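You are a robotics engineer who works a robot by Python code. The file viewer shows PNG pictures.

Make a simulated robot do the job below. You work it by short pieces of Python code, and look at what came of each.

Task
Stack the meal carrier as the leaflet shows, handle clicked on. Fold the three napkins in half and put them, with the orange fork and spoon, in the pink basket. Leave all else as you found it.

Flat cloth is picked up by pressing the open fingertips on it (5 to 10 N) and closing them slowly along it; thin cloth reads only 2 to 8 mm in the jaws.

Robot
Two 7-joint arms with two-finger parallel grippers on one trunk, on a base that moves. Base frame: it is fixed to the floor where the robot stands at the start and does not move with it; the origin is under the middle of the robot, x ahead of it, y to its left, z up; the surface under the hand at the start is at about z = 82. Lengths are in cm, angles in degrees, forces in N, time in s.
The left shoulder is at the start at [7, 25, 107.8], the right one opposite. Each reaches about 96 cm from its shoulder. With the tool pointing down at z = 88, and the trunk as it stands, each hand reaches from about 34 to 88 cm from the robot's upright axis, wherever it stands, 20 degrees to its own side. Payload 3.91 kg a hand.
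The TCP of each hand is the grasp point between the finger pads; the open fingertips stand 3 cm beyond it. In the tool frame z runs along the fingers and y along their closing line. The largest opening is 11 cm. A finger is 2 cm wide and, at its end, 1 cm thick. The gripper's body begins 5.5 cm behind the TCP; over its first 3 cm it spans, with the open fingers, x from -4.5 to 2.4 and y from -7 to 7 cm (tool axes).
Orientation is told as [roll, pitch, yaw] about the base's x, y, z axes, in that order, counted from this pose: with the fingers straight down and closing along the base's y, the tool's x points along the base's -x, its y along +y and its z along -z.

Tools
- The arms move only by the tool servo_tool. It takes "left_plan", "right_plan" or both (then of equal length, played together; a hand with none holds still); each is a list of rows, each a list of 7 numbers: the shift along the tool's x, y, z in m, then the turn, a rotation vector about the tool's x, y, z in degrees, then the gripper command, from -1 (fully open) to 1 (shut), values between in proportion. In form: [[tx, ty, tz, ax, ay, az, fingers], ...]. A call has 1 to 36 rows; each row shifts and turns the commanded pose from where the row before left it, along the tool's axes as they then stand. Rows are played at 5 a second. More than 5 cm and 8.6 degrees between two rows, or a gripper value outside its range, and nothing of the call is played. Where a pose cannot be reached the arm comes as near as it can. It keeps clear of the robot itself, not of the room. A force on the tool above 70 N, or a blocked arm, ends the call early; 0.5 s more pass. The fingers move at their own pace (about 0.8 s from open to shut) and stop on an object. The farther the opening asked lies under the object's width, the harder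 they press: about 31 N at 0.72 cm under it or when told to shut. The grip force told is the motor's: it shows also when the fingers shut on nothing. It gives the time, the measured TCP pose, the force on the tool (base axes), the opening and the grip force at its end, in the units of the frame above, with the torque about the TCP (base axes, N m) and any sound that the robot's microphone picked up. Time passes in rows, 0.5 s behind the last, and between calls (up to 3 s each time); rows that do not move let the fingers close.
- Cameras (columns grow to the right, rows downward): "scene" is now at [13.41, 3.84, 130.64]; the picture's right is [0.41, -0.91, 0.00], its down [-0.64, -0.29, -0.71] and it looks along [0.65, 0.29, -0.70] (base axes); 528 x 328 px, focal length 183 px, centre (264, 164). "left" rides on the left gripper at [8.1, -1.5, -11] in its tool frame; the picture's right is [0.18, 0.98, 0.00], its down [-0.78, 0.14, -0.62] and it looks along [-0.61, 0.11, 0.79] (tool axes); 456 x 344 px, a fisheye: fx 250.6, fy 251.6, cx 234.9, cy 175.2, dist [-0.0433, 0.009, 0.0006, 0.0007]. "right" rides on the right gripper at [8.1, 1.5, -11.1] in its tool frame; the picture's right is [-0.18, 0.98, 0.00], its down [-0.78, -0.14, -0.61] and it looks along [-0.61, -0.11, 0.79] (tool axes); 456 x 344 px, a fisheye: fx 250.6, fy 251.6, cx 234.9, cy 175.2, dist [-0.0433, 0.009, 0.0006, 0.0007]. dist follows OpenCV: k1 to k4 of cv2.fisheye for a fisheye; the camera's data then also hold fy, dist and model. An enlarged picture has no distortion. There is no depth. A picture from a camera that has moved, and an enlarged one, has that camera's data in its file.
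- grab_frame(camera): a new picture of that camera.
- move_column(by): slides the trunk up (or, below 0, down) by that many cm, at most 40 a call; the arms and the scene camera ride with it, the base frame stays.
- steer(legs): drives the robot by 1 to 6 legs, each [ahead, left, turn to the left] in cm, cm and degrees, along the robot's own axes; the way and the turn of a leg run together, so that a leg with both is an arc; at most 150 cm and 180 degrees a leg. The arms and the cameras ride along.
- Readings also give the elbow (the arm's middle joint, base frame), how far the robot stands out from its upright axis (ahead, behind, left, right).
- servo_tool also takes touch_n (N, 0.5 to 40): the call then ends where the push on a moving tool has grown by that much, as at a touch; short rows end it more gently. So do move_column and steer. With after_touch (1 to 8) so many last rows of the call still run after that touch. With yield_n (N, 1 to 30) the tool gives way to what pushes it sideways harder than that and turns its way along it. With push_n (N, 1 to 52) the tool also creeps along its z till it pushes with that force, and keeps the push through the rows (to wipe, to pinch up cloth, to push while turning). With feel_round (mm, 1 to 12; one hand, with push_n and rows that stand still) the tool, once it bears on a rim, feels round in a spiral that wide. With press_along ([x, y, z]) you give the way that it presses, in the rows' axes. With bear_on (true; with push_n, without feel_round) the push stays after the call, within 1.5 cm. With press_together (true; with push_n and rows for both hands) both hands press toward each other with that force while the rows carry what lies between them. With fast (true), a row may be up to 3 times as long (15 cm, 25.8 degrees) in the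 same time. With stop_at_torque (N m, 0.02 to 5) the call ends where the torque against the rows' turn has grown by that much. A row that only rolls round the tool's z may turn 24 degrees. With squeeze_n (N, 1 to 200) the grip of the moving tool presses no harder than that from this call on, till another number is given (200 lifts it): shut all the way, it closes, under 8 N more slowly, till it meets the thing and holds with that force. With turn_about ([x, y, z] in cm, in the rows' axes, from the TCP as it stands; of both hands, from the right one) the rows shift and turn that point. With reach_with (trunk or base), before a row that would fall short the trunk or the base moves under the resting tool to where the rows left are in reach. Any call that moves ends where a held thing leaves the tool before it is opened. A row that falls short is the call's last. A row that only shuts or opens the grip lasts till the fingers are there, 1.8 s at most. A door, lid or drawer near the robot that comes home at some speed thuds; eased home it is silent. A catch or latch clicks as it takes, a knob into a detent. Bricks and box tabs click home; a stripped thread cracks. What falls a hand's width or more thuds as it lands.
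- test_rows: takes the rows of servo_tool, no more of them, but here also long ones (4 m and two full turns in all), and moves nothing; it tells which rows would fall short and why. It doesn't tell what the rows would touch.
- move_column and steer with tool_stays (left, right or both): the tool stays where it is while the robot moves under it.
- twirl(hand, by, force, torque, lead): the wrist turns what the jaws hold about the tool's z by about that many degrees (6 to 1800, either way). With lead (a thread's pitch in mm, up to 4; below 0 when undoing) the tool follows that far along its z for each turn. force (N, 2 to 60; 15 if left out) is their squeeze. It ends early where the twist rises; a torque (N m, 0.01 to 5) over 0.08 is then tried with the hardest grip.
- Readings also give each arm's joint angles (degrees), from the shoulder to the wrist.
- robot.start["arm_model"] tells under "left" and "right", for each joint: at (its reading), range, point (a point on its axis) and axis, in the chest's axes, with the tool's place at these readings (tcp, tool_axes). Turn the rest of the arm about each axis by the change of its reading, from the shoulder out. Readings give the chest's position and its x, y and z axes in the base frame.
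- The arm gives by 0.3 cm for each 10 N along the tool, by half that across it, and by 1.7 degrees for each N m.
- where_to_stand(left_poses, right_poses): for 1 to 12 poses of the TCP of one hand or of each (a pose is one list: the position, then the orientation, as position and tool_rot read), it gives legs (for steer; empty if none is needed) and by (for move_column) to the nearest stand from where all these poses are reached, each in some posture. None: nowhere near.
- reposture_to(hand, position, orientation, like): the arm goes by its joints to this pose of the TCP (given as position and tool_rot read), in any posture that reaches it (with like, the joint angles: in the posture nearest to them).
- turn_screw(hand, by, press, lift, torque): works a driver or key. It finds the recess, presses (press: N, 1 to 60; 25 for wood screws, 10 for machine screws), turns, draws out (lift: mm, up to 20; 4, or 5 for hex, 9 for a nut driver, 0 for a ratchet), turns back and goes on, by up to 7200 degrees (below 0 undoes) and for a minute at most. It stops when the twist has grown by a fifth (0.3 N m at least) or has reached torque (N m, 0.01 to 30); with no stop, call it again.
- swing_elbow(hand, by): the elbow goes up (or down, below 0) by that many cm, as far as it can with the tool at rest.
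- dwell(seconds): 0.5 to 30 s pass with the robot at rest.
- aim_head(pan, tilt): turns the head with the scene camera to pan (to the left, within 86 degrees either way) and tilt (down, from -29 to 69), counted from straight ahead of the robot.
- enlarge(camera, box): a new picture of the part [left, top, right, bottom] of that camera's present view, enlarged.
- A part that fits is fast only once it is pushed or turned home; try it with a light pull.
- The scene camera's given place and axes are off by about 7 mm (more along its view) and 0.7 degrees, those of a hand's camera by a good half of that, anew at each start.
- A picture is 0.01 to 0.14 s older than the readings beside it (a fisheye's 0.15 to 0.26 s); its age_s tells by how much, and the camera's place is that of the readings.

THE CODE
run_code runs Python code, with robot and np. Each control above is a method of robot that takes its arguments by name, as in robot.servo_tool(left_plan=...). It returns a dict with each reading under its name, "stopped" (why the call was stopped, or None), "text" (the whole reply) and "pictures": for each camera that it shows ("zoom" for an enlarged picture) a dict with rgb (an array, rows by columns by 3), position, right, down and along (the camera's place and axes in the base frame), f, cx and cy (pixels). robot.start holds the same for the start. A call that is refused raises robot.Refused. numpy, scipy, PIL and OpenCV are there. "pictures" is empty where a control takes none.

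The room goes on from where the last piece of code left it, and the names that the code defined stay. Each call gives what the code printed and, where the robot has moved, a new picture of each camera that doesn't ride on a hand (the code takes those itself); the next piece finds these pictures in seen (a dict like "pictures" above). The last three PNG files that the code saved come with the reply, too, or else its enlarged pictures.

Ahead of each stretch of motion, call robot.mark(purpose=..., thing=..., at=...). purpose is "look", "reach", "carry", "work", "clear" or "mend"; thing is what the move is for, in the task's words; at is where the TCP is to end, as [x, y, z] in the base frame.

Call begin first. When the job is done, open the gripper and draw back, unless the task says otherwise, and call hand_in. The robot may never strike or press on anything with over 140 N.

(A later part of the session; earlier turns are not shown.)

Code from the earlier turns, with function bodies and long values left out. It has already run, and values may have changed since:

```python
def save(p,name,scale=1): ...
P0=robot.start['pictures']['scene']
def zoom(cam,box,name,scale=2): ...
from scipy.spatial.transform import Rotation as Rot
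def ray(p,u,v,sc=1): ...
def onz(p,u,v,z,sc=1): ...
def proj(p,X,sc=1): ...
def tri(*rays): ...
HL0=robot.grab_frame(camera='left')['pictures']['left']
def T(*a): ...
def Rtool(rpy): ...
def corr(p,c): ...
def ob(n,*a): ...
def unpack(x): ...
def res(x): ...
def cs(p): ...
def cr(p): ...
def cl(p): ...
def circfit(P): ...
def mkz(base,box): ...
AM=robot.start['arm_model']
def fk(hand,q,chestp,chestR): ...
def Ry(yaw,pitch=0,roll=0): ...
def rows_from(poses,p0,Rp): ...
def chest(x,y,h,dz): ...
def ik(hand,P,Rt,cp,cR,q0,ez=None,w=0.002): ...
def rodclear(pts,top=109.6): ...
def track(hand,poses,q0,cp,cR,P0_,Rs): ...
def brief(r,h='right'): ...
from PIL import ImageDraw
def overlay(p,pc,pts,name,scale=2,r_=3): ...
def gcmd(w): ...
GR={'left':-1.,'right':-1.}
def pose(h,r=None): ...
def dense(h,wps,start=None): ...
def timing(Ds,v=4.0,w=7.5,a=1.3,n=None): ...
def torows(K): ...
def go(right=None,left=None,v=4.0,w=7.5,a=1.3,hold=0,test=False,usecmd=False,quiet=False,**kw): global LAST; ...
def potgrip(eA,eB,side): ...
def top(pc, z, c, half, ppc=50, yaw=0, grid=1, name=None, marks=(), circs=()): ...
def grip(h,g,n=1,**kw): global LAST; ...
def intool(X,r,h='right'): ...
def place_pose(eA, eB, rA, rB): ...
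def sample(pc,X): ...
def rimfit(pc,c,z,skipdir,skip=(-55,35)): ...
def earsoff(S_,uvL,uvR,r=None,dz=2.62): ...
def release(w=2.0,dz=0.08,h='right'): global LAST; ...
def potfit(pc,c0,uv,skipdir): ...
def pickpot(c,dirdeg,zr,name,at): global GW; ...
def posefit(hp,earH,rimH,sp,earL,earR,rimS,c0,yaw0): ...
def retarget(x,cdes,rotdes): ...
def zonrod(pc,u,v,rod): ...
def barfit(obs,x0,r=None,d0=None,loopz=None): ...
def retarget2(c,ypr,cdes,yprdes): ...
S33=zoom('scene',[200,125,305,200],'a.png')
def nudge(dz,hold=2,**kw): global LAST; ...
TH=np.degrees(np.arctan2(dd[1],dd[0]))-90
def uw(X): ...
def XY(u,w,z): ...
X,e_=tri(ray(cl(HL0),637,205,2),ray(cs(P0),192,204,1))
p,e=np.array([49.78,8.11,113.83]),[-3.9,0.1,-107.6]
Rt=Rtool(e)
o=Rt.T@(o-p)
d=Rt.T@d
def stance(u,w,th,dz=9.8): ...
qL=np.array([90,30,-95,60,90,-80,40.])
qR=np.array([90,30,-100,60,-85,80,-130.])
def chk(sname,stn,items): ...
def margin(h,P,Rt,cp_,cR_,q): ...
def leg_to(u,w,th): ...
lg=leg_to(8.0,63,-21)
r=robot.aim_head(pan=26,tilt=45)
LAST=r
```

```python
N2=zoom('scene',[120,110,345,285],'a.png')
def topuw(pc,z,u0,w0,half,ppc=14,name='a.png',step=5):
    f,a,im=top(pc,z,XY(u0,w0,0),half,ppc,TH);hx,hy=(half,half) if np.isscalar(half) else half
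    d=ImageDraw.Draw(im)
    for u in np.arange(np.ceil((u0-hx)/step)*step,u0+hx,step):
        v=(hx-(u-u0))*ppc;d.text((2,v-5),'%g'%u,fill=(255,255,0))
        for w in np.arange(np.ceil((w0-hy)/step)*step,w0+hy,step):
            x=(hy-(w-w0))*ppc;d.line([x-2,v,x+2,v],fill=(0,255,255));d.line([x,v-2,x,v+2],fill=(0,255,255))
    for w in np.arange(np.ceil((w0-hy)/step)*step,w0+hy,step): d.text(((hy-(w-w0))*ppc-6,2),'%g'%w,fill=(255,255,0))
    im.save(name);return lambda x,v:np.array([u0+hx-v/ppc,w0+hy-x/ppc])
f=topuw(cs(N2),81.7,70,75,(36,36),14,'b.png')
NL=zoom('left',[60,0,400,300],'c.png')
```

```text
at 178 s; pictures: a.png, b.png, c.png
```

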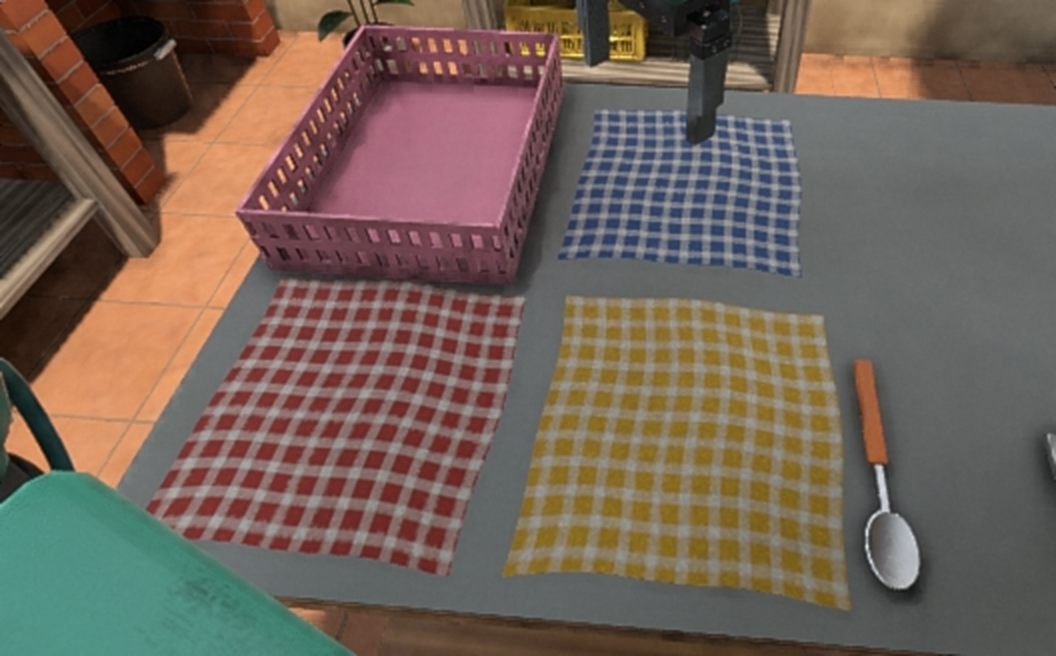

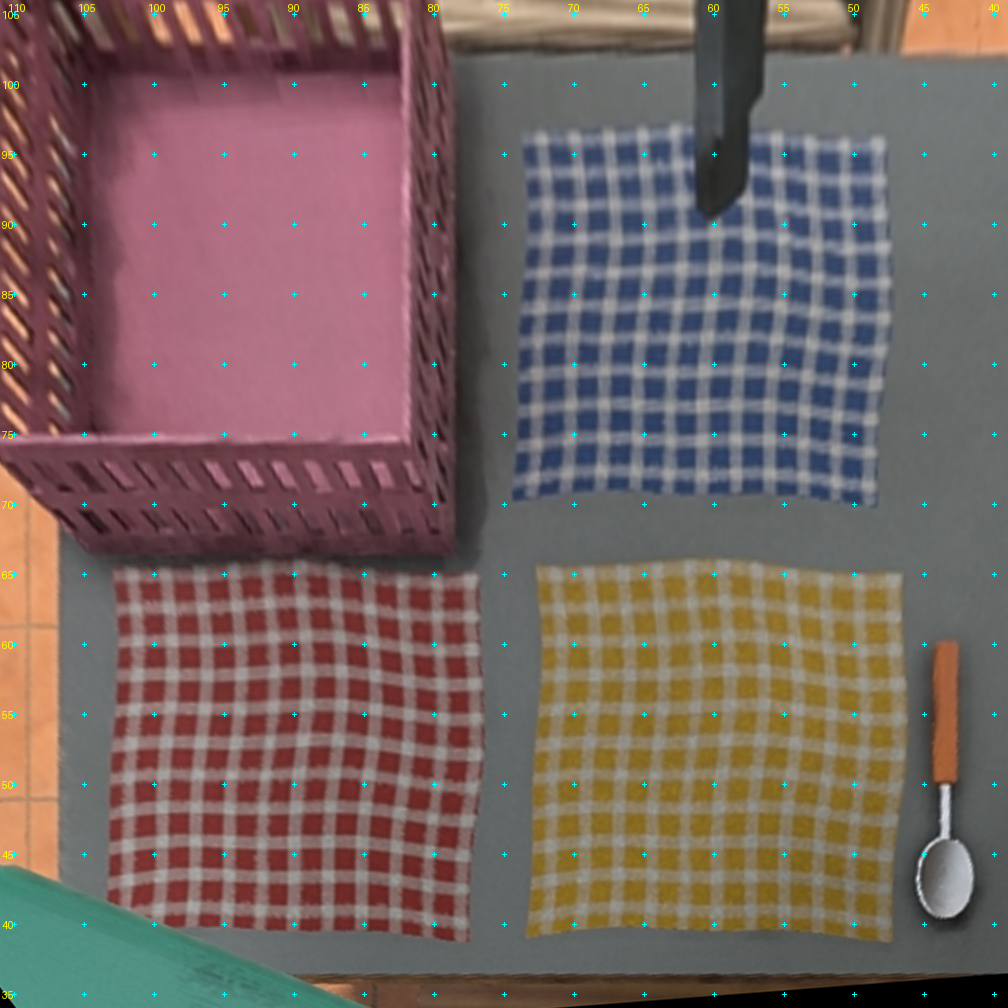

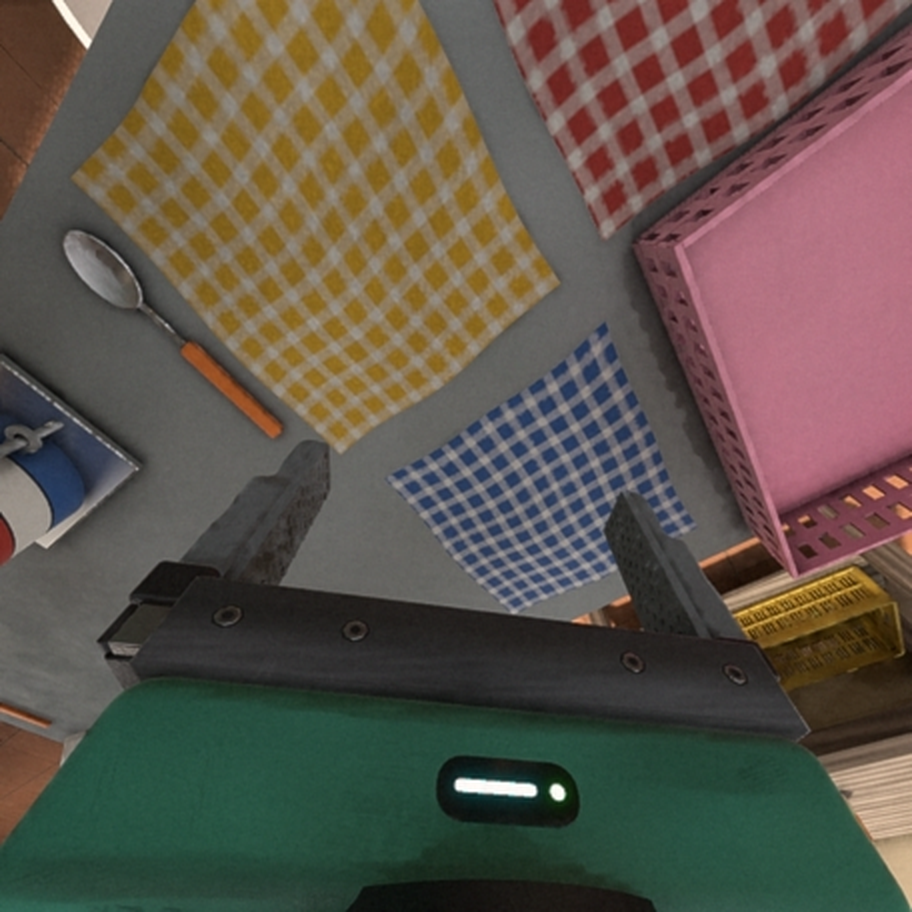

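```python
print(uw(pose('left')[0]),uw(pose('right')[0]))
W6=gcmd(6)
go(left=[(XY(94.2,60.75,90),TH,W6)],test=True)
go(right=[(XY(50,48,118),-100,W6),(XY(72.5,61.3,90),TH,W6)],test=True)
go(right=[(XY(50,48,118),-188,W6),(XY(72.5,61.3,90),TH-180,W6)],test=True)
cp_=np.array(LAST['chest position']);cR_=np.array(LAST['chest axes']).T
qa=np.array(LAST['left_joint angles']);qb,e_,pts=ik('left',XY(94.2,60.75,92),Ry(TH),cp_,cR_,qL);print(qb,e_)
for t in np.linspace(0,1,6):
    p,Rt,pts=fk('left',qa+(qb-qa)*t,cp_,cR_);print(uw(p),Rt[:,2],uw(pts[3]))
```

```text
[ 64.99  64.6  111.35] [ 35.68  29.57 121.01]
12 rows left hand would fall short: row 7, 8, 9, 10, 11, 12 (row 7: joint 1, 2 at its end (1 is at the shoulder); short by 0.7 cm and 1.0 degrees; another posture of the arm reaches the last pose; with reach_with the robot looks for a place from which the rows are in reach)
25 rows right hand would fall short: row 19, 20, 21, 22, 23, 24, 25 (row 19: the arm would meet the other arm; short by 3.6 cm and 7.0 degrees; another posture of the arm reaches the last pose; with reach_with the robot looks for a place from which the rows are in reach)
19 rows right hand would fall short: row 12, 13, 14, 15, 16, 17, 18, 19 (row 12: the arm would meet the other arm; short by 0.5 cm and 0.0 degrees; another posture of the arm reaches the last pose; with reach_with the robot looks for a place from which the rows are in reach)
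[ 86.41  22.75 -94.72  39.27  92.73 -83.55  38.32] 0.0006547142799502894
[ 64.64  64.58 111.54] [ 0. -0. -1.] [ 52.08  97.35 142.59]
[ 77.78  90.53 116.69] [ 0.15 -0.21 -0.97] [ 42.74 113.49 136.16]
[ 80.13 106.36 103.31] [ 0.09 -0.38 -0.92] [ 40.23 119.84 120.62]
[83.31 98.33 85.43] [-0.13 -0.48 -0.87] [ 47.29 114.21 106.94]
[88.19 77.83 80.35] [-0.27 -0.32 -0.91] [ 58.39  99.57 104.65]
[94.2  60.75 92.  ] [ 0. -0. -1.] [ 64.1   81.99 115.07]
at 178 s; pictures: scene
```

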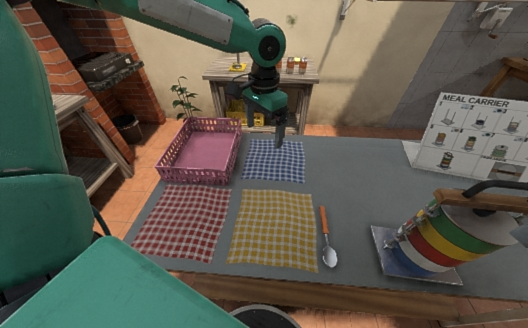

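```python
P_=XY(92,60.8,106)
qb,e_,pts=ik('left',P_,Ry(TH),cp_,cR_,qL,ez=126);print(qb,e_)
robot.mark(purpose='reach',thing='blue napkin',at=list(XY(94.2,60.75,84.7)))
try:
    r=robot.reposture_to(hand='left',position=[float(x) for x in P_],orientation=[0,0,float(TH)],like=[float(x) for x in qb]);LAST=r;brief(r,'both')
except robot.Refused as ex: print('refused',ex)
```

```text
[ 104.26   25.3  -111.47   48.47  109.81  -87.43   42.11] 0.0006531349477195315
t 185.4 stop None
left [104.14, 36.31, 105.98] [0.2, 0.0, -14.1] F [-0.3, 0.0, 0.1] M [0.0, -0.04, -0.01] w 11.01 0.0 q [102.5, 26.6, -105.4, 50.2, 104.5, -89.8, 44.0] el [82.5, 66.9, 124.91]
right [41.85, 19.87, 121.0] [-0.1, 0.1, -177.9] F [0.2, -0.2, -0.3] M [0.03, 0.02, -0.01] w 4.98 0.1 q [140.0, 52.2, -105.1, 127.2, -51.4, 92.6, 33.7] el [10.62, -0.1, 137.2]
base [23.58, 59.06, -36.5] chest [24.0, 58.59, 117.48] []
at 185 s; pictures: scene
```

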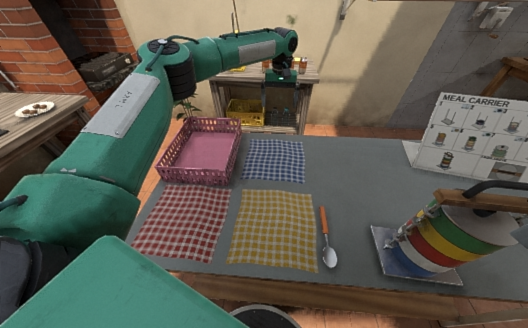

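```python
CAR=[(XY(46.3,10.3,109.5),XY(46.9,29.5,109.5),1.6),(XY(46.4,14.5,114.3),XY(46.7,25.3,114.3),.8),(XY(46.4,19.9,83),XY(46.4,19.9,105),6.5),(XY(46.8,28,83),XY(46.8,28,109),1.3)]
def carclear(pts,tcp):
    P=np.concatenate([np.linspace(pts[1],pts[3],25),np.linspace(pts[3],pts[5],25),np.linspace(pts[5],tcp,10)])
    return min(np.linalg.norm(P[:,None]-np.linspace(a,b,20)[None],axis=2).min()-r_ for a,b,r_ in CAR)
def simpath(h,wps,n=10):
    cp_=np.array(LAST['chest position']);cR_=np.array(LAST['chest axes']).T;q=np.array(LAST[h+'_joint angles'])
    D=dense(h,wps)
    for i,k in enumerate(D[np.linspace(0,599,3*n+1).astype(int)]):
        q,e,pts=ik(h,k[:3],Rtool(k[3:6]),cp_,cR_,q)
        if i%3==0:print(uw(k[:3]).round(0),q.round(0),round(e,1),uw(pts[3]).round(0),round(carclear(pts,k[:3]),1))
wR=[(XY(48,47,119),-110,W6),(XY(67,59,106),-40,W6),(XY(72.5,61.3,90),TH,W6)]
wL=[(XY(94.2,60.75,90),TH,W6)]
simpath('right',wR)
go(left=wL,right=wR,test=True)
```

```text
[ 36.  30. 121.] [ 140.   52. -105.  127.  -52.   92.   34.] 0.0 [ 11.   2. 137.] 12.8
[ 38.  34. 121.] [ 136.   43. -101.  124.  -51.   89.   23.] 0.0 [ 16.   5. 139.] 13.3
[ 41.  39. 120.] [132.  35. -98. 121. -53.  88.  11.] 0.0 [ 21.   8. 140.] 14.1
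[ 44.  43. 120.] [127.  27. -95. 115. -55.  87.  -3.] 0.0 [ 27.  11. 139.] 15.8
[ 48.  47. 119.] [123.  20. -93. 109. -58.  88. -18.] 0.0 [ 31.  14. 138.] 18.3
[ 52.  50. 118.] [119.  13. -92. 101. -62.  89. -36.] 0.0 [ 35.  17. 136.] 21.3
[ 57.  54. 115.] [114.   6. -93.  92. -66.  89. -55.] 0.0 [ 39.  21. 134.] 19.1
[ 62.  56. 111.] [109.  -1. -94.  81. -71.  89. -76.] 0.0 [ 42.  25. 130.] 15.7
[ 66.  59. 107.] [104.  -8. -95.  71. -75.  88. -96.] 0.0 [ 44.  29. 127.] 12.5
[ 70.  60. 100.] [  97.  -13.  -99.   62.  -79.   85. -115.] 0.0 [ 45.  33. 122.] 10.0
[72. 61. 90.] [  88.  -19. -103.   49.  -83.   79. -134.] 0.0 [ 46.  37. 116.] 7.9
26 rows every row is in reach
at 185 s; pictures: scene
```

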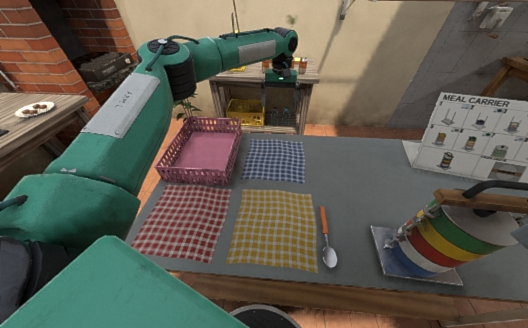

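```python
def armcircle(h,P,Rt,cp_,cR_,q,ezs):
    out=[]
    for ez in ezs:
        q_,e,pts=ik(h,P,Rt,cp_,cR_,q,ez);p,_,_=fk(h,q_,cp_,cR_)
        if np.linalg.norm(p-P)<.05 and abs(pts[3][2]-ez)<.3: out.append((ez,round(q_[1]),round(carclear(pts,P),1)))
    return out
for u,wb,th in((9.5,67,-22),(9.5,69,-24),(9.5,71,-26),(9.5,73,-28),(9.5,75,-31)):
    c_,R_=stance(u,wb,th)
    print(u,wb,th,'L',np.round(margin('left',XY(94,60.75,84.6),Ry(TH),c_,R_,qL),1),'R',armcircle('right',XY(72.3,61.3,84.6),Ry(TH),c_,R_,qR,(108,112,115,118,121)))
```

```text
9.5 67 -22 L [ 0.  38.3 30.3] R [(108, -12, np.float64(6.1)), (112, -13, np.float64(6.3)), (115, -14, np.float64(8.4)), (118, -17, np.float64(11.3)), (121, -21, np.float64(15.1))]
9.5 69 -24 L [ 0.  39.4 31.1] R [(108, -13, np.float64(7.5)), (112, -14, np.float64(7.6)), (115, -15, np.float64(9.5)), (118, -17, np.float64(12.3)), (121, -21, np.float64(16.1))]
9.5 71 -26 L [ 0.  40.4 31.6] R [(108, -13, np.float64(9.1)), (112, -14, np.float64(9.1)), (115, -16, np.float64(10.8)), (118, -18, np.float64(13.5)), (121, -22, np.float64(17.3))]
9.5 73 -28 L [ 0.  41.3 31.8] R [(108, -14, np.float64(10.8)), (112, -15, np.float64(10.7)), (115, -17, np.float64(12.2)), (118, -19, np.float64(14.9)), (121, -23, np.float64(18.4))]
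9.5 75 -31 L [ 0.  44.4 34.4] R [(108, -17, np.float64(13.3)), (112, -18, np.float64(13.2)), (115, -19, np.float64(14.5)), (118, -22, np.float64(17.2))]
at 185 s; pictures: none, as the robot has not moved
```

```python
lg=leg_to(9.0,75,-29.5);print(lg)
r=robot.steer(legs=[lg]);LAST=r;print(r['text']);print(uw([*r['robot x, y, heading'][:2],0]),r['robot x, y, heading'][2]-TH)
print(uw(pose('left')[0]),uw(pose('right')[0]))
wR=[(XY(48,51,117),-110,W6),(XY(67,60,103),-40,W6),(XY(72.4,61.3,89),TH,W6)]
wL=[(XY(94.1,60.75,89),TH,W6)]
simpath('right',wR)
go(left=wL,right=wR,test=True)
```

```text
[-4.610443394787356, 11.058229903513094, -7.244915832596249]
t: 187.1
left_position: [104.27, 37.78, 106.03]
left_tool_rot: [0.0, 0.0, -21.6]
left_wrist_force: [0.1, -0.3, -0.1]
left_moment: [0.03, 0.0, -0.02]
left_grip_width: 11.01
left_gripper_force: 0.0
left_joint angles: [102.5, 26.7, -105.3, 50.2, 104.6, -89.7, 43.9]
left_elbow: [86.8, 70.88, 124.89]
right_position: [40.35, 29.54, 121.04]
right_tool_rot: [0.0, 0.1, 174.6]
right_wrist_force: [0.0, 0.0, 0.2]
right_moment: [0.0, 0.0, 0.01]
right_grip_width: 4.98
right_gripper_force: 0.1
right_joint angles: [140.0, 52.2, -105.1, 127.2, -51.4, 92.6, 33.7]
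right_elbow: [6.7, 13.71, 137.21]
trunk travel left (down, up): [-61.0, 33.0]
robot x, y, heading: [27.23, 70.63, -43.7]
stands out: [83.0, 29.0, 49.0, 63.0]
chest position: [27.65, 70.24, 117.5]
chest axes: [[0.7251, -0.6886, -0.0037], [0.6886, 0.7251, -0.0005], [0.003, -0.0022, 1.0]]
head pan, tilt: [26.0, 45.0]
[ 9.01 75.16  0.  ] -29.455084167403754
[ 91.77  62.28 106.03] [ 31.84  38.56 121.04]
[ 32.  39. 121.] [ 140.   52. -105.  127.  -52.   92.   34.] 0.0 [  4.  15. 137.] 19.4
[ 35.  42. 121.] [ 135.   45. -102.  124.  -52.   90.   21.] 0.0 [  8.  16. 138.] 18.7
[ 39.  45. 120.] [131.  38. -99. 120. -54.  89.   7.] 0.0 [ 14.  17. 139.] 18.6
[ 42.  47. 119.] [126.  31. -97. 116. -57.  88.  -8.] 0.0 [ 19.  19. 138.] 19.2
[ 46.  50. 118.] [122.  25. -95. 110. -60.  88. -24.] 0.0 [ 23.  21. 137.] 20.5
[ 51.  53. 116.] [117.  18. -94. 103. -64.  89. -41.] 0.0 [ 28.  24. 135.] 22.7
[ 56.  55. 113.] [112.  11. -94.  95. -68.  89. -59.] 0.0 [ 32.  27. 132.] 21.0
[ 61.  58. 110.] [108.   4. -95.  86. -72.  88. -79.] 0.0 [ 36.  30. 129.] 18.0
[ 65.  59. 105.] [ 103.   -2.  -97.   75.  -76.   87. -100.] 0.0 [ 39.  34. 126.] 15.6
[69. 61. 99.] [  96.   -8.  -99.   65.  -80.   84. -121.] 0.0 [ 41.  37. 122.] 13.8
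[72. 61. 89.] [  87.  -14. -103.   52.  -84.   78. -143.] 0.0 [ 42.  41. 115.] 12.3
27 rows every row is in reach
at 187 s; pictures: scene
```

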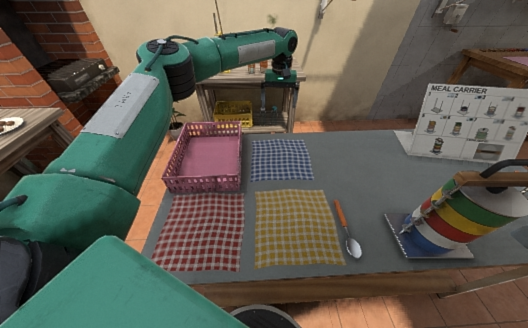

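```python
r=go(left=wL,right=wR)
print(uw(pose('left')[0]),uw(pose('right')[0]),uw(LAST['right_elbow']))
A1=zoom('right',[60,0,400,260],'a.png')
A2=zoom('left',[60,0,400,260],'b.png')
```

```text
27 rows
t 193.4 stop None
left [105.98, 35.69, 89.03] [0.0, 0.2, -14.3] F [0.0, -0.1, 0.0] M [0.01, 0.01, -0.01] w 6.1 0.1 q [87.5, 20.4, -104.7, 37.5, 101.0, -78.7, 45.5] el [85.59, 66.4, 115.41]
right [85.19, 41.56, 88.98] [-0.1, 0.2, -14.4] F [-0.1, 0.4, 0.4] M [-0.05, -0.02, 0.0] w 5.98 0.1 q [87.2, -13.3, -102.2, 54.0, -85.5, 79.1, -142.0] el [50.61, 29.12, 115.21]
base [27.23, 70.62, -43.7] chest [27.84, 70.2, 117.49] ["left joints allow a turn about the tool's z of: [210.0, -130.0]", "right joints allow a turn about the tool's z of: [320.0, -20.0]"]
[93.94 60.67 89.03] [72.34 61.24 88.98] [ 41.89  40.68 115.21]
at 193 s; pictures: scene, a.png, b.png
```

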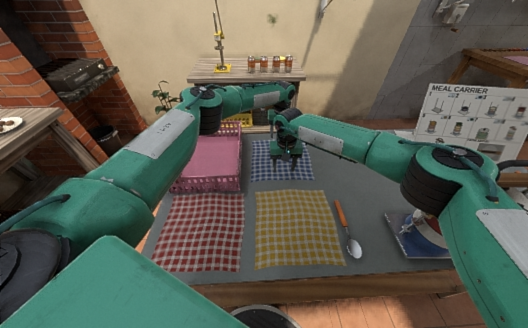

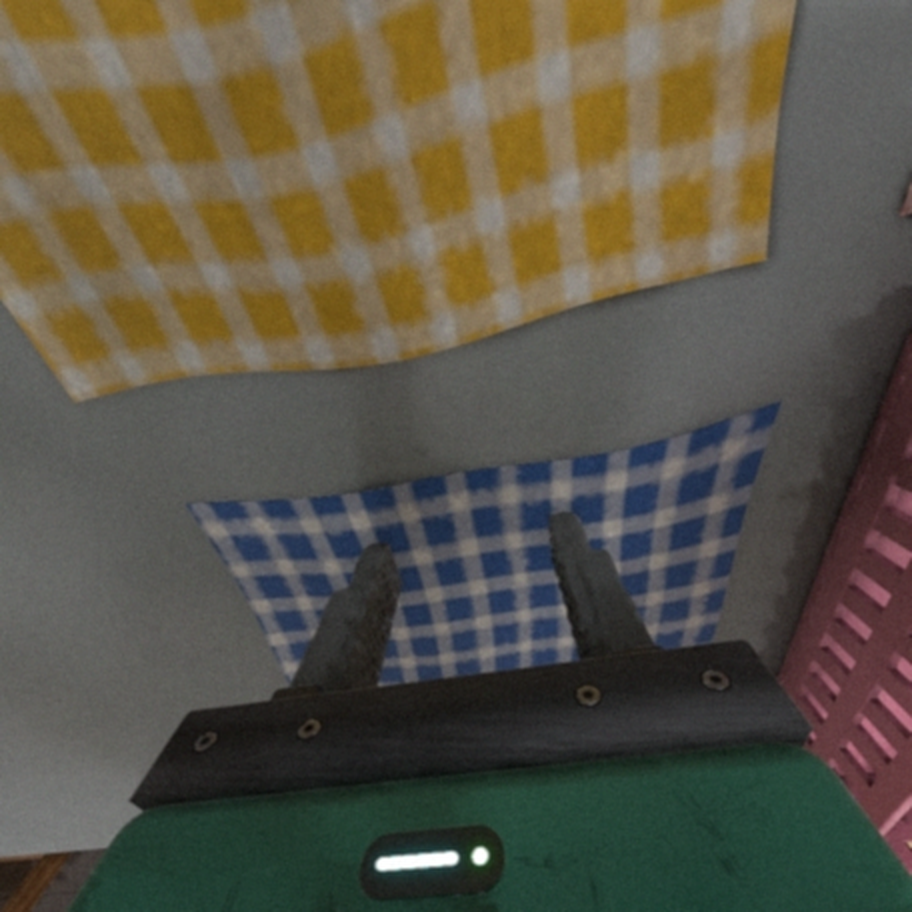

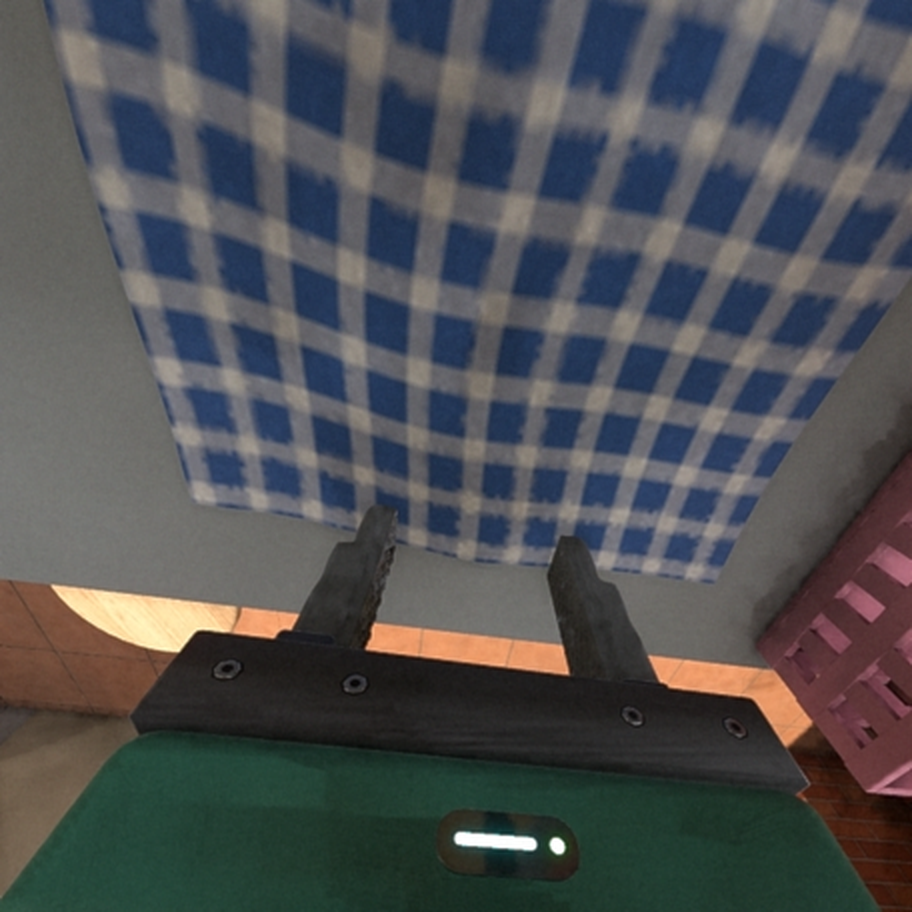

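```python
for z_ in(81.7,81.9):
    print('near',[uw(onz(cr(A1),u,v,z_,2))[:2] for u,v in((188,504),(480,470),(780,402))],'yellow far',[uw(onz(cr(A1),u,v,z_,2))[:2] for u,v in((77,402),(440,352),(766,261))])
    print('far',[uw(onz(cl(A2),u,v,z_,2))[:2] for u,v in((193,499),(470,560),(716,582))])
```

```text
near [array([69.93, 48.21]), array([70.85, 61.89]), array([70.33, 74.23])] yellow far [array([65.16, 46.48]), array([66.14, 61.21]), array([65.58, 72.64])]
far [array([96.19, 47.85]), array([97.44, 61.15]), array([96.7 , 74.61])]
near [array([69.87, 48.37]), array([70.77, 61.9 ]), array([70.26, 74.11])] yellow far [array([65.15, 46.66]), array([66.12, 61.23]), array([65.57, 72.53])]
far [array([96.08, 47.97]), array([97.31, 61.13]), array([96.58, 74.45])]
at 193 s; pictures: none, as the robot has not moved
```

```python
def pinch2(uL,wL_,uR,wR_,name,zt=85.1,push=7,n=12):
    global LAST
    r=go(left=[(XY(uL,wL_,zt),TH)],right=[(XY(uR,wR_,zt),TH)],a=1.0,touch_n=5)
    robot.mark(purpose='work',thing=name,at=list(XY(uR,wR_,84.6)))
    g0=GR['left']
    rows=[[0,0,0,0,0,0,g0]]*6
    LAST=robot.servo_tool(left_plan=rows,right_plan=rows,push_n=push);brief(LAST,'both')
    return LAST
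r=pinch2(95.1,61.2,72.9,61.25,'blue napkin')
```

```text
4 rows
t 195.8 stop stopped in row 4 (left hand): the force on the tool changed by as much as was asked; the commanded pose now lies on the row's line, as far along as the tool got
left [107.2, 35.87, 85.48] [-0.1, 0.0, -14.4] F [-0.1, -0.5, 0.3] M [0.05, -0.03, -0.01] w 5.79 0.0 q [83.6, 17.6, -103.3, 29.7, 100.3, -76.9, 40.8] el [84.48, 64.71, 112.82]
right [85.7, 41.49, 85.44] [-0.2, -0.1, -13.9] F [-0.2, 0.1, 0.4] M [-0.01, -0.03, 0.0] w 5.98 0.1 q [84.1, -14.8, -103.8, 50.4, -87.1, 76.7, -144.1] el [51.0, 30.18, 113.1]
base [27.23, 70.62, -43.7] chest [27.84, 70.21, 117.48] ["left joints allow a turn about the tool's z of: [210.0, -130.0]", "right joints allow a turn about the tool's z of: [320.0, -20.0]", "stopped in row 4 (left hand): the force on the tool changed by as much as was asked; the commanded pose now lies on the row's line, as far along as the tool got"]
t 197.2 stop None
left [107.2, 35.91, 85.44] [-0.2, 0.1, -14.3] F [-1.6, 1.9, 7.3] M [0.04, -0.02, 0.01] w 6.06 0.1 q [83.3, 17.0, -103.0, 28.3, 100.3, -77.1, 40.1] el [84.3, 64.39, 112.61]
right [85.65, 41.47, 85.12] [0.1, -0.1, -13.7] F [-1.0, -0.5, 7.2] M [0.07, 0.06, 0.01] w 5.98 0.8 q [83.5, -15.0, -103.8, 49.5, -87.0, 76.4, -144.9] el [51.0, 30.41, 112.79]
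base [27.23, 70.62, -43.7] chest [27.64, 70.3, 117.51] ["left joints allow a turn about the tool's z of: [210.0, -130.0]", "right joints allow a turn about the tool's z of: [320.0, -20.0]"]
at 197 s; pictures: scene
```

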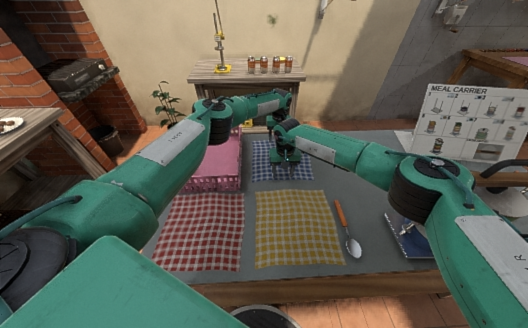

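```python
def close2(push=7,n=12):
    global LAST
    g0=GR['left'];rows=[[0,0,0,0,0,0,float(g)] for g in np.linspace(g0,1,n+1)[1:]]+[[0,0,0,0,0,0,1.]]*2
    LAST=robot.servo_tool(left_plan=rows,right_plan=rows,push_n=push);GR['left']=GR['right']=1.;brief(LAST,'both')
close2()
A1=zoom('right',[60,0,400,260],'a.png')
A2=zoom('left',[60,0,400,260],'b.png')
A3=zoom('scene',[235,125,335,195],'c.png')
```

```text
t 205.2 stop None
left [107.09, 35.9, 85.46] [-0.2, -0.4, -14.2] F [-2.4, 1.9, 7.2] M [0.03, -0.02, -0.01] w 0.45 4.7 q [83.4, 17.8, -102.8, 30.3, 99.5, -76.6, 41.5] el [84.6, 64.89, 112.7]
right [85.7, 41.5, 85.13] [-0.1, -0.3, -14.0] F [1.3, -1.8, 6.6] M [-0.03, -0.05, 0.0] w 0.26 31.1 q [83.6, -15.0, -103.9, 49.7, -87.3, 76.3, -144.4] el [51.0, 30.41, 112.79]
base [27.23, 70.62, -43.7] chest [27.67, 70.29, 117.51] ["left joints allow a turn about the tool's z of: [210.0, -130.0]", "right joints allow a turn about the tool's z of: [320.0, -20.0]"]
at 205 s; pictures: scene, a.png, b.png, c.png
```

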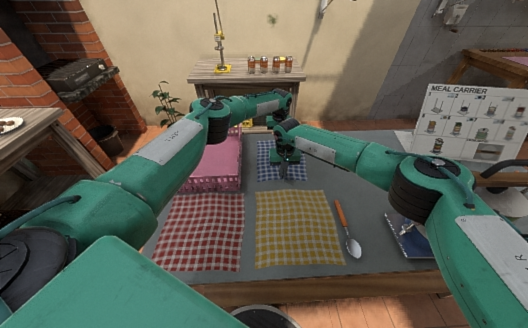

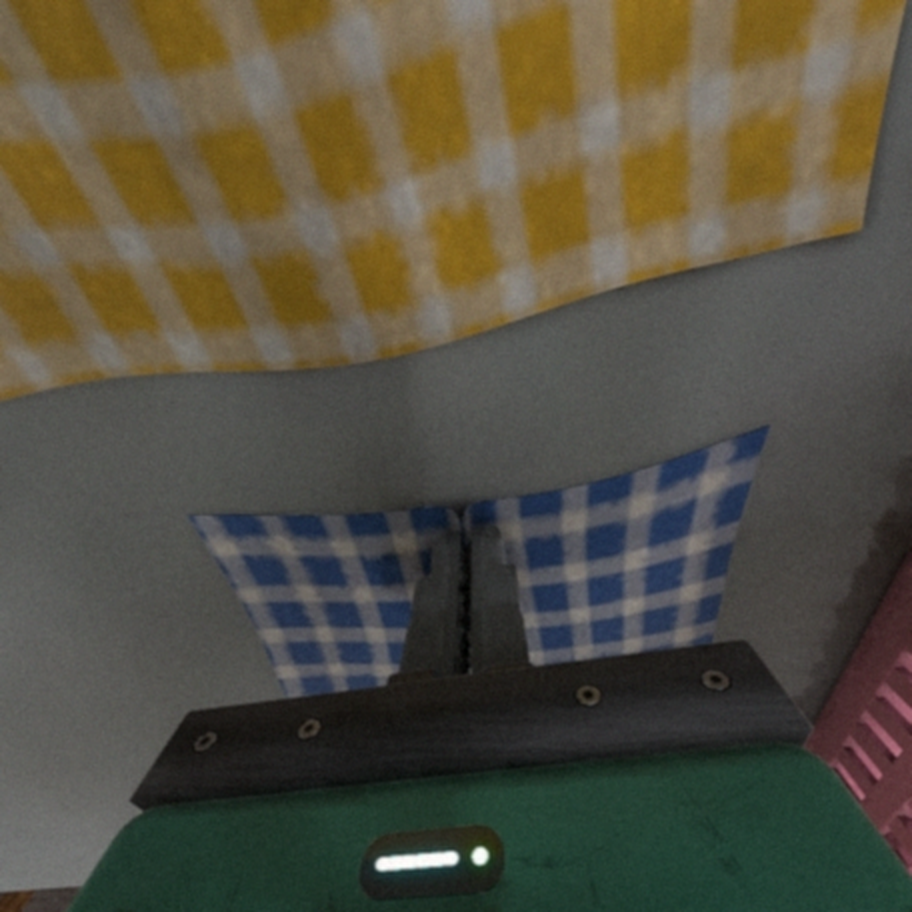

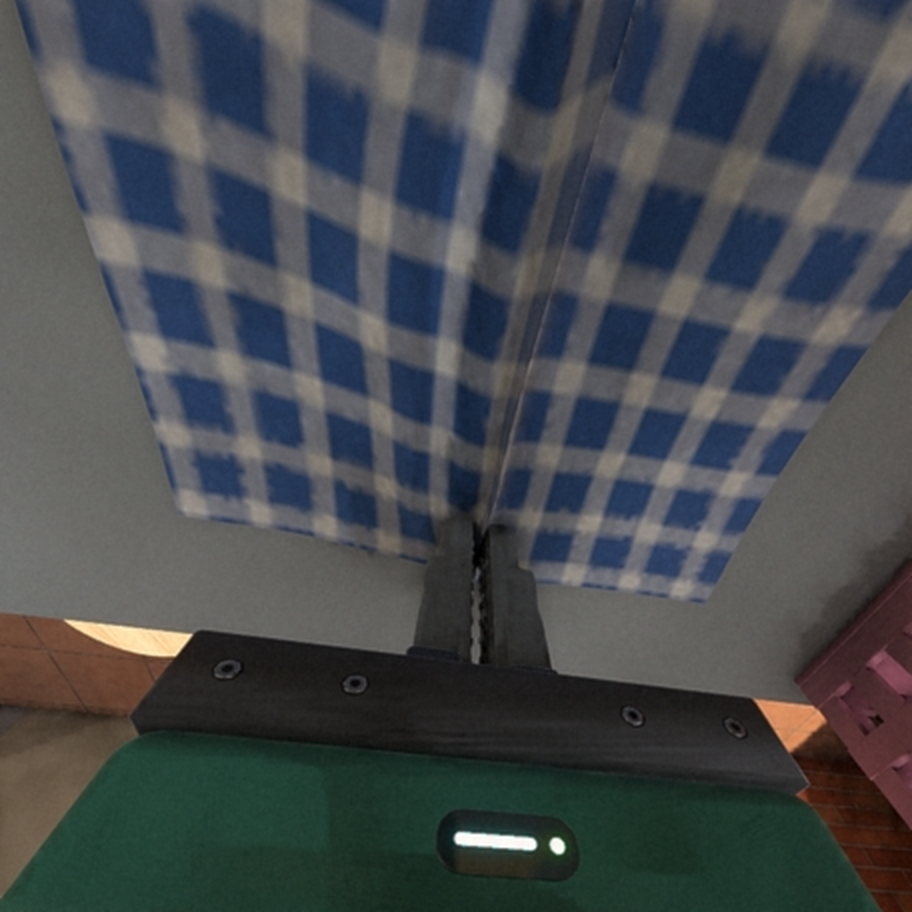

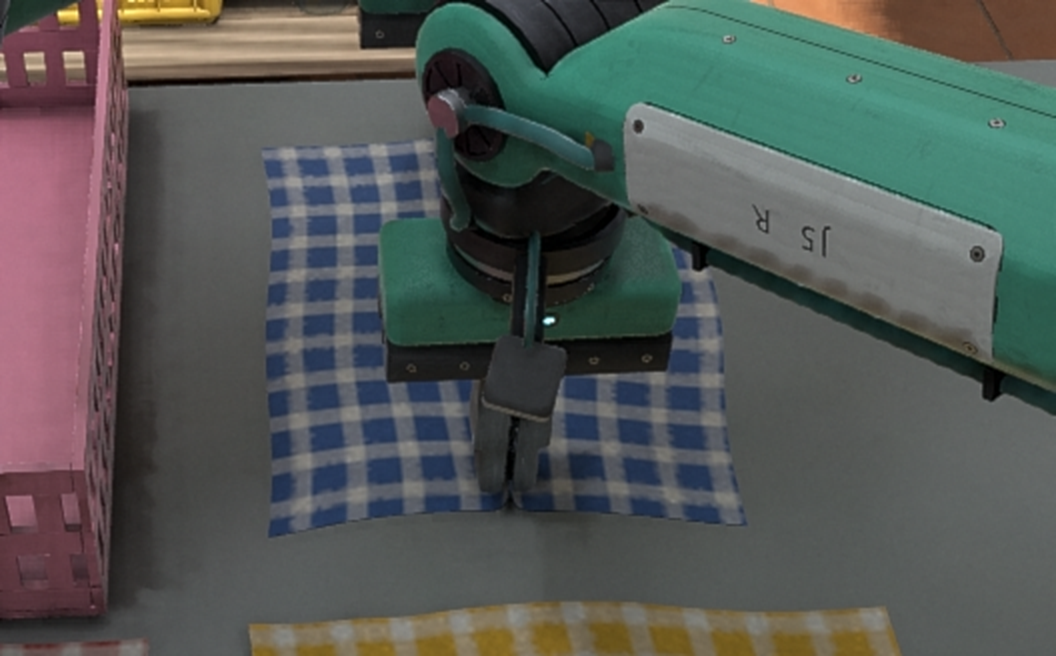

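```python
def both(dpaths,**kw):
    pL,eL=pose('left');pR,eR=pose('right')
    return go(left=[(pL+XY(*d),TH) for d in dpaths],right=[(pR+XY(*d),TH) for d in dpaths],**kw)
rows=[[0,0,0,0,0,0,1.]]*2
LAST=robot.servo_tool(left_plan=rows,right_plan=rows);brief(LAST,'both')
r=both([(0,0,7)],v=1.5,a=0.4)
A1=zoom('right',[60,0,400,260],'a.png')
A2=zoom('left',[60,0,400,260],'b.png')
A3=zoom('scene',[235,120,335,190],'c.png')
```

```text
t 205.7 stop None
left [107.09, 35.9, 85.46] [-0.2, -0.4, -14.2] F [-2.6, 1.6, 6.9] M [0.03, -0.03, -0.01] w 0.45 4.3 q [83.5, 17.8, -102.8, 30.3, 99.5, -76.6, 41.5] el [84.6, 64.89, 112.7]
right [85.7, 41.5, 85.13] [-0.1, -0.3, -14.0] F [1.5, -1.5, 6.2] M [0.01, -0.05, 0.0] w 0.26 31.4 q [83.6, -15.0, -103.9, 49.7, -87.3, 76.3, -144.3] el [51.0, 30.41, 112.79]
base [27.23, 70.62, -43.7] chest [27.67, 70.28, 117.51] ["left joints allow a turn about the tool's z of: [210.0, -130.0]", "right joints allow a turn about the tool's z of: [320.0, -20.0]"]
9 rows
t 208.0 stop None
left [107.23, 35.87, 92.09] [0.2, 0.4, -14.1] F [-1.0, 0.3, 0.2] M [-0.02, -0.02, -0.02] w 0.21 30.5 q [88.4, 19.9, -100.7, 34.2, 98.5, -82.6, 43.4] el [85.4, 66.01, 116.11]
right [85.71, 41.48, 91.77] [0.0, -0.1, -14.0] F [0.5, 0.1, 0.0] M [-0.04, -0.04, -0.01] w 0.26 30.8 q [89.2, -13.3, -100.6, 53.8, -84.8, 80.8, -142.7] el [50.7, 29.08, 116.61]
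base [27.23, 70.62, -43.7] chest [27.86, 70.22, 117.51] ["left joints allow a turn about the tool's z of: [210.0, -130.0]", "right joints allow a turn about the tool's z of: [320.0, -20.0]"]
at 208 s; pictures: scene, a.png, b.png, c.png
```

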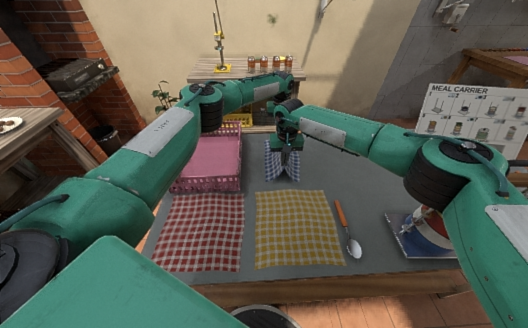

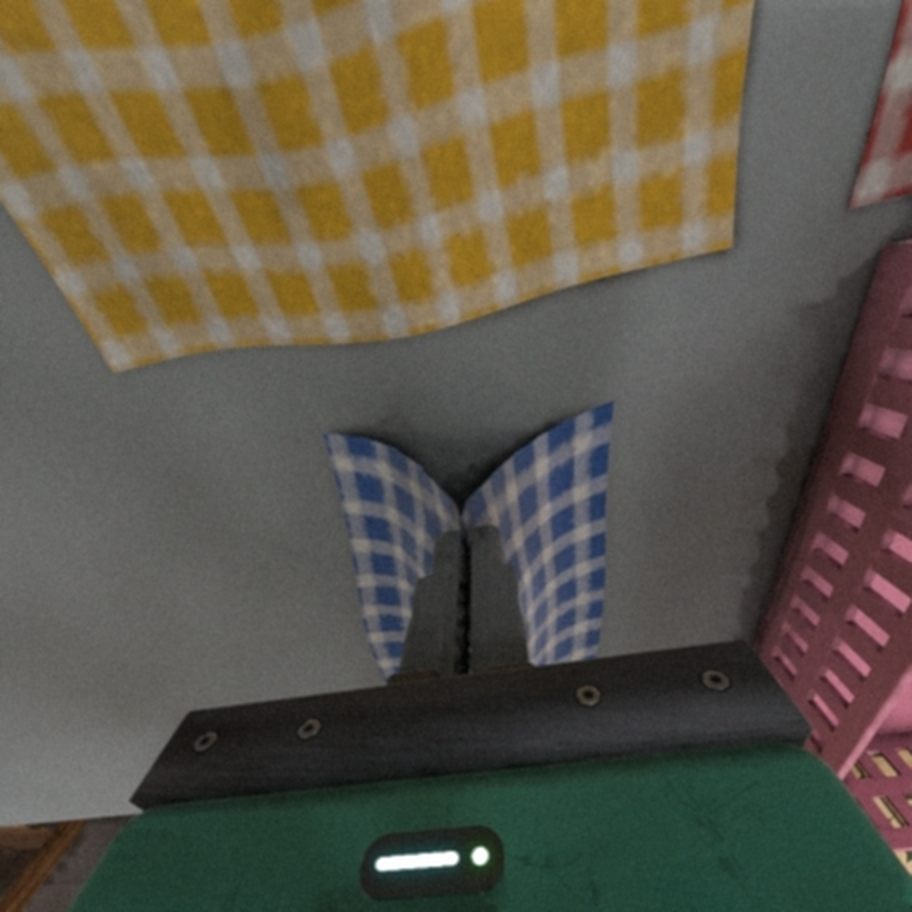

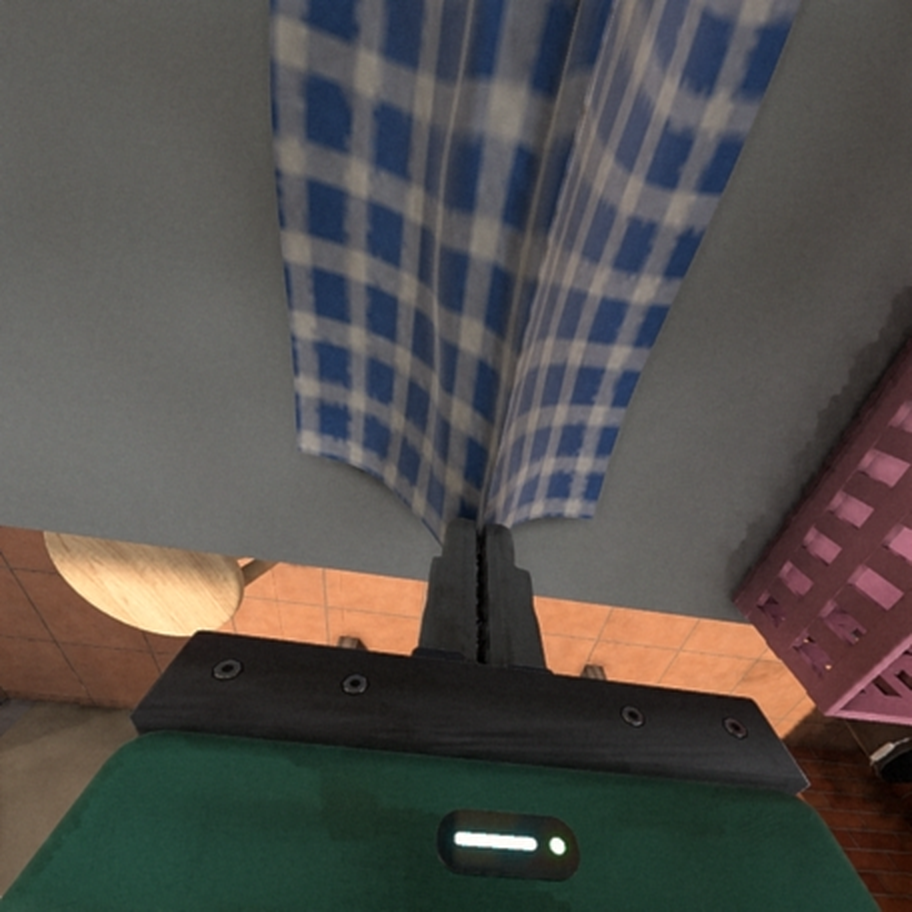

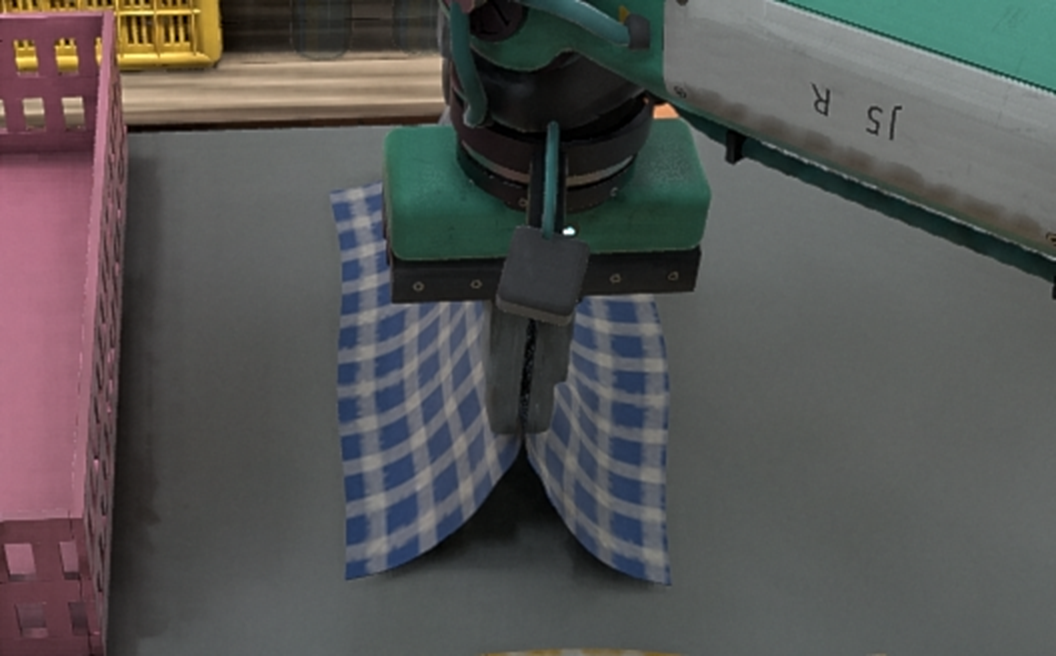

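```python
robot.mark(purpose='carry',thing='blue napkin',at=list(XY(71.8,95,86)))
pL,_=pose('left');pR,_=pose('right')
r=go(left=[(pL+XY(-0.25,0,15.7),TH)],right=[(pR+XY(0,0,15.7),TH)],v=2.5,a=0.5,hold=2)
A1=zoom('right',[100,0,360,220],'a.png')
A2=zoom('left',[60,0,400,260],'b.png')
A3=zoom('scene',[230,95,340,185],'c.png')
```

```text
14 rows
t 211.1 stop None
left [106.94, 35.99, 107.77] [0.1, 0.0, -14.2] F [-0.3, -0.2, 0.0] M [0.03, -0.02, -0.01] w 0.21 30.8 q [100.7, 20.1, -101.1, 35.0, 101.5, -93.8, 43.7] el [85.11, 66.51, 124.31]
right [85.74, 41.39, 107.47] [0.1, 0.0, -14.4] F [0.0, 0.5, 0.1] M [-0.06, -0.01, -0.01] w 0.26 30.5 q [101.1, -13.2, -92.7, 52.6, -78.4, 92.2, -143.4] el [50.2, 29.5, 124.89]
base [27.23, 70.62, -43.7] chest [27.86, 70.23, 117.51] ["left joints allow a turn about the tool's z of: [210.0, -130.0]", "right joints allow a turn about the tool's z of: [320.0, -20.0]"]
at 211 s; pictures: scene, a.png, b.png, c.png
```

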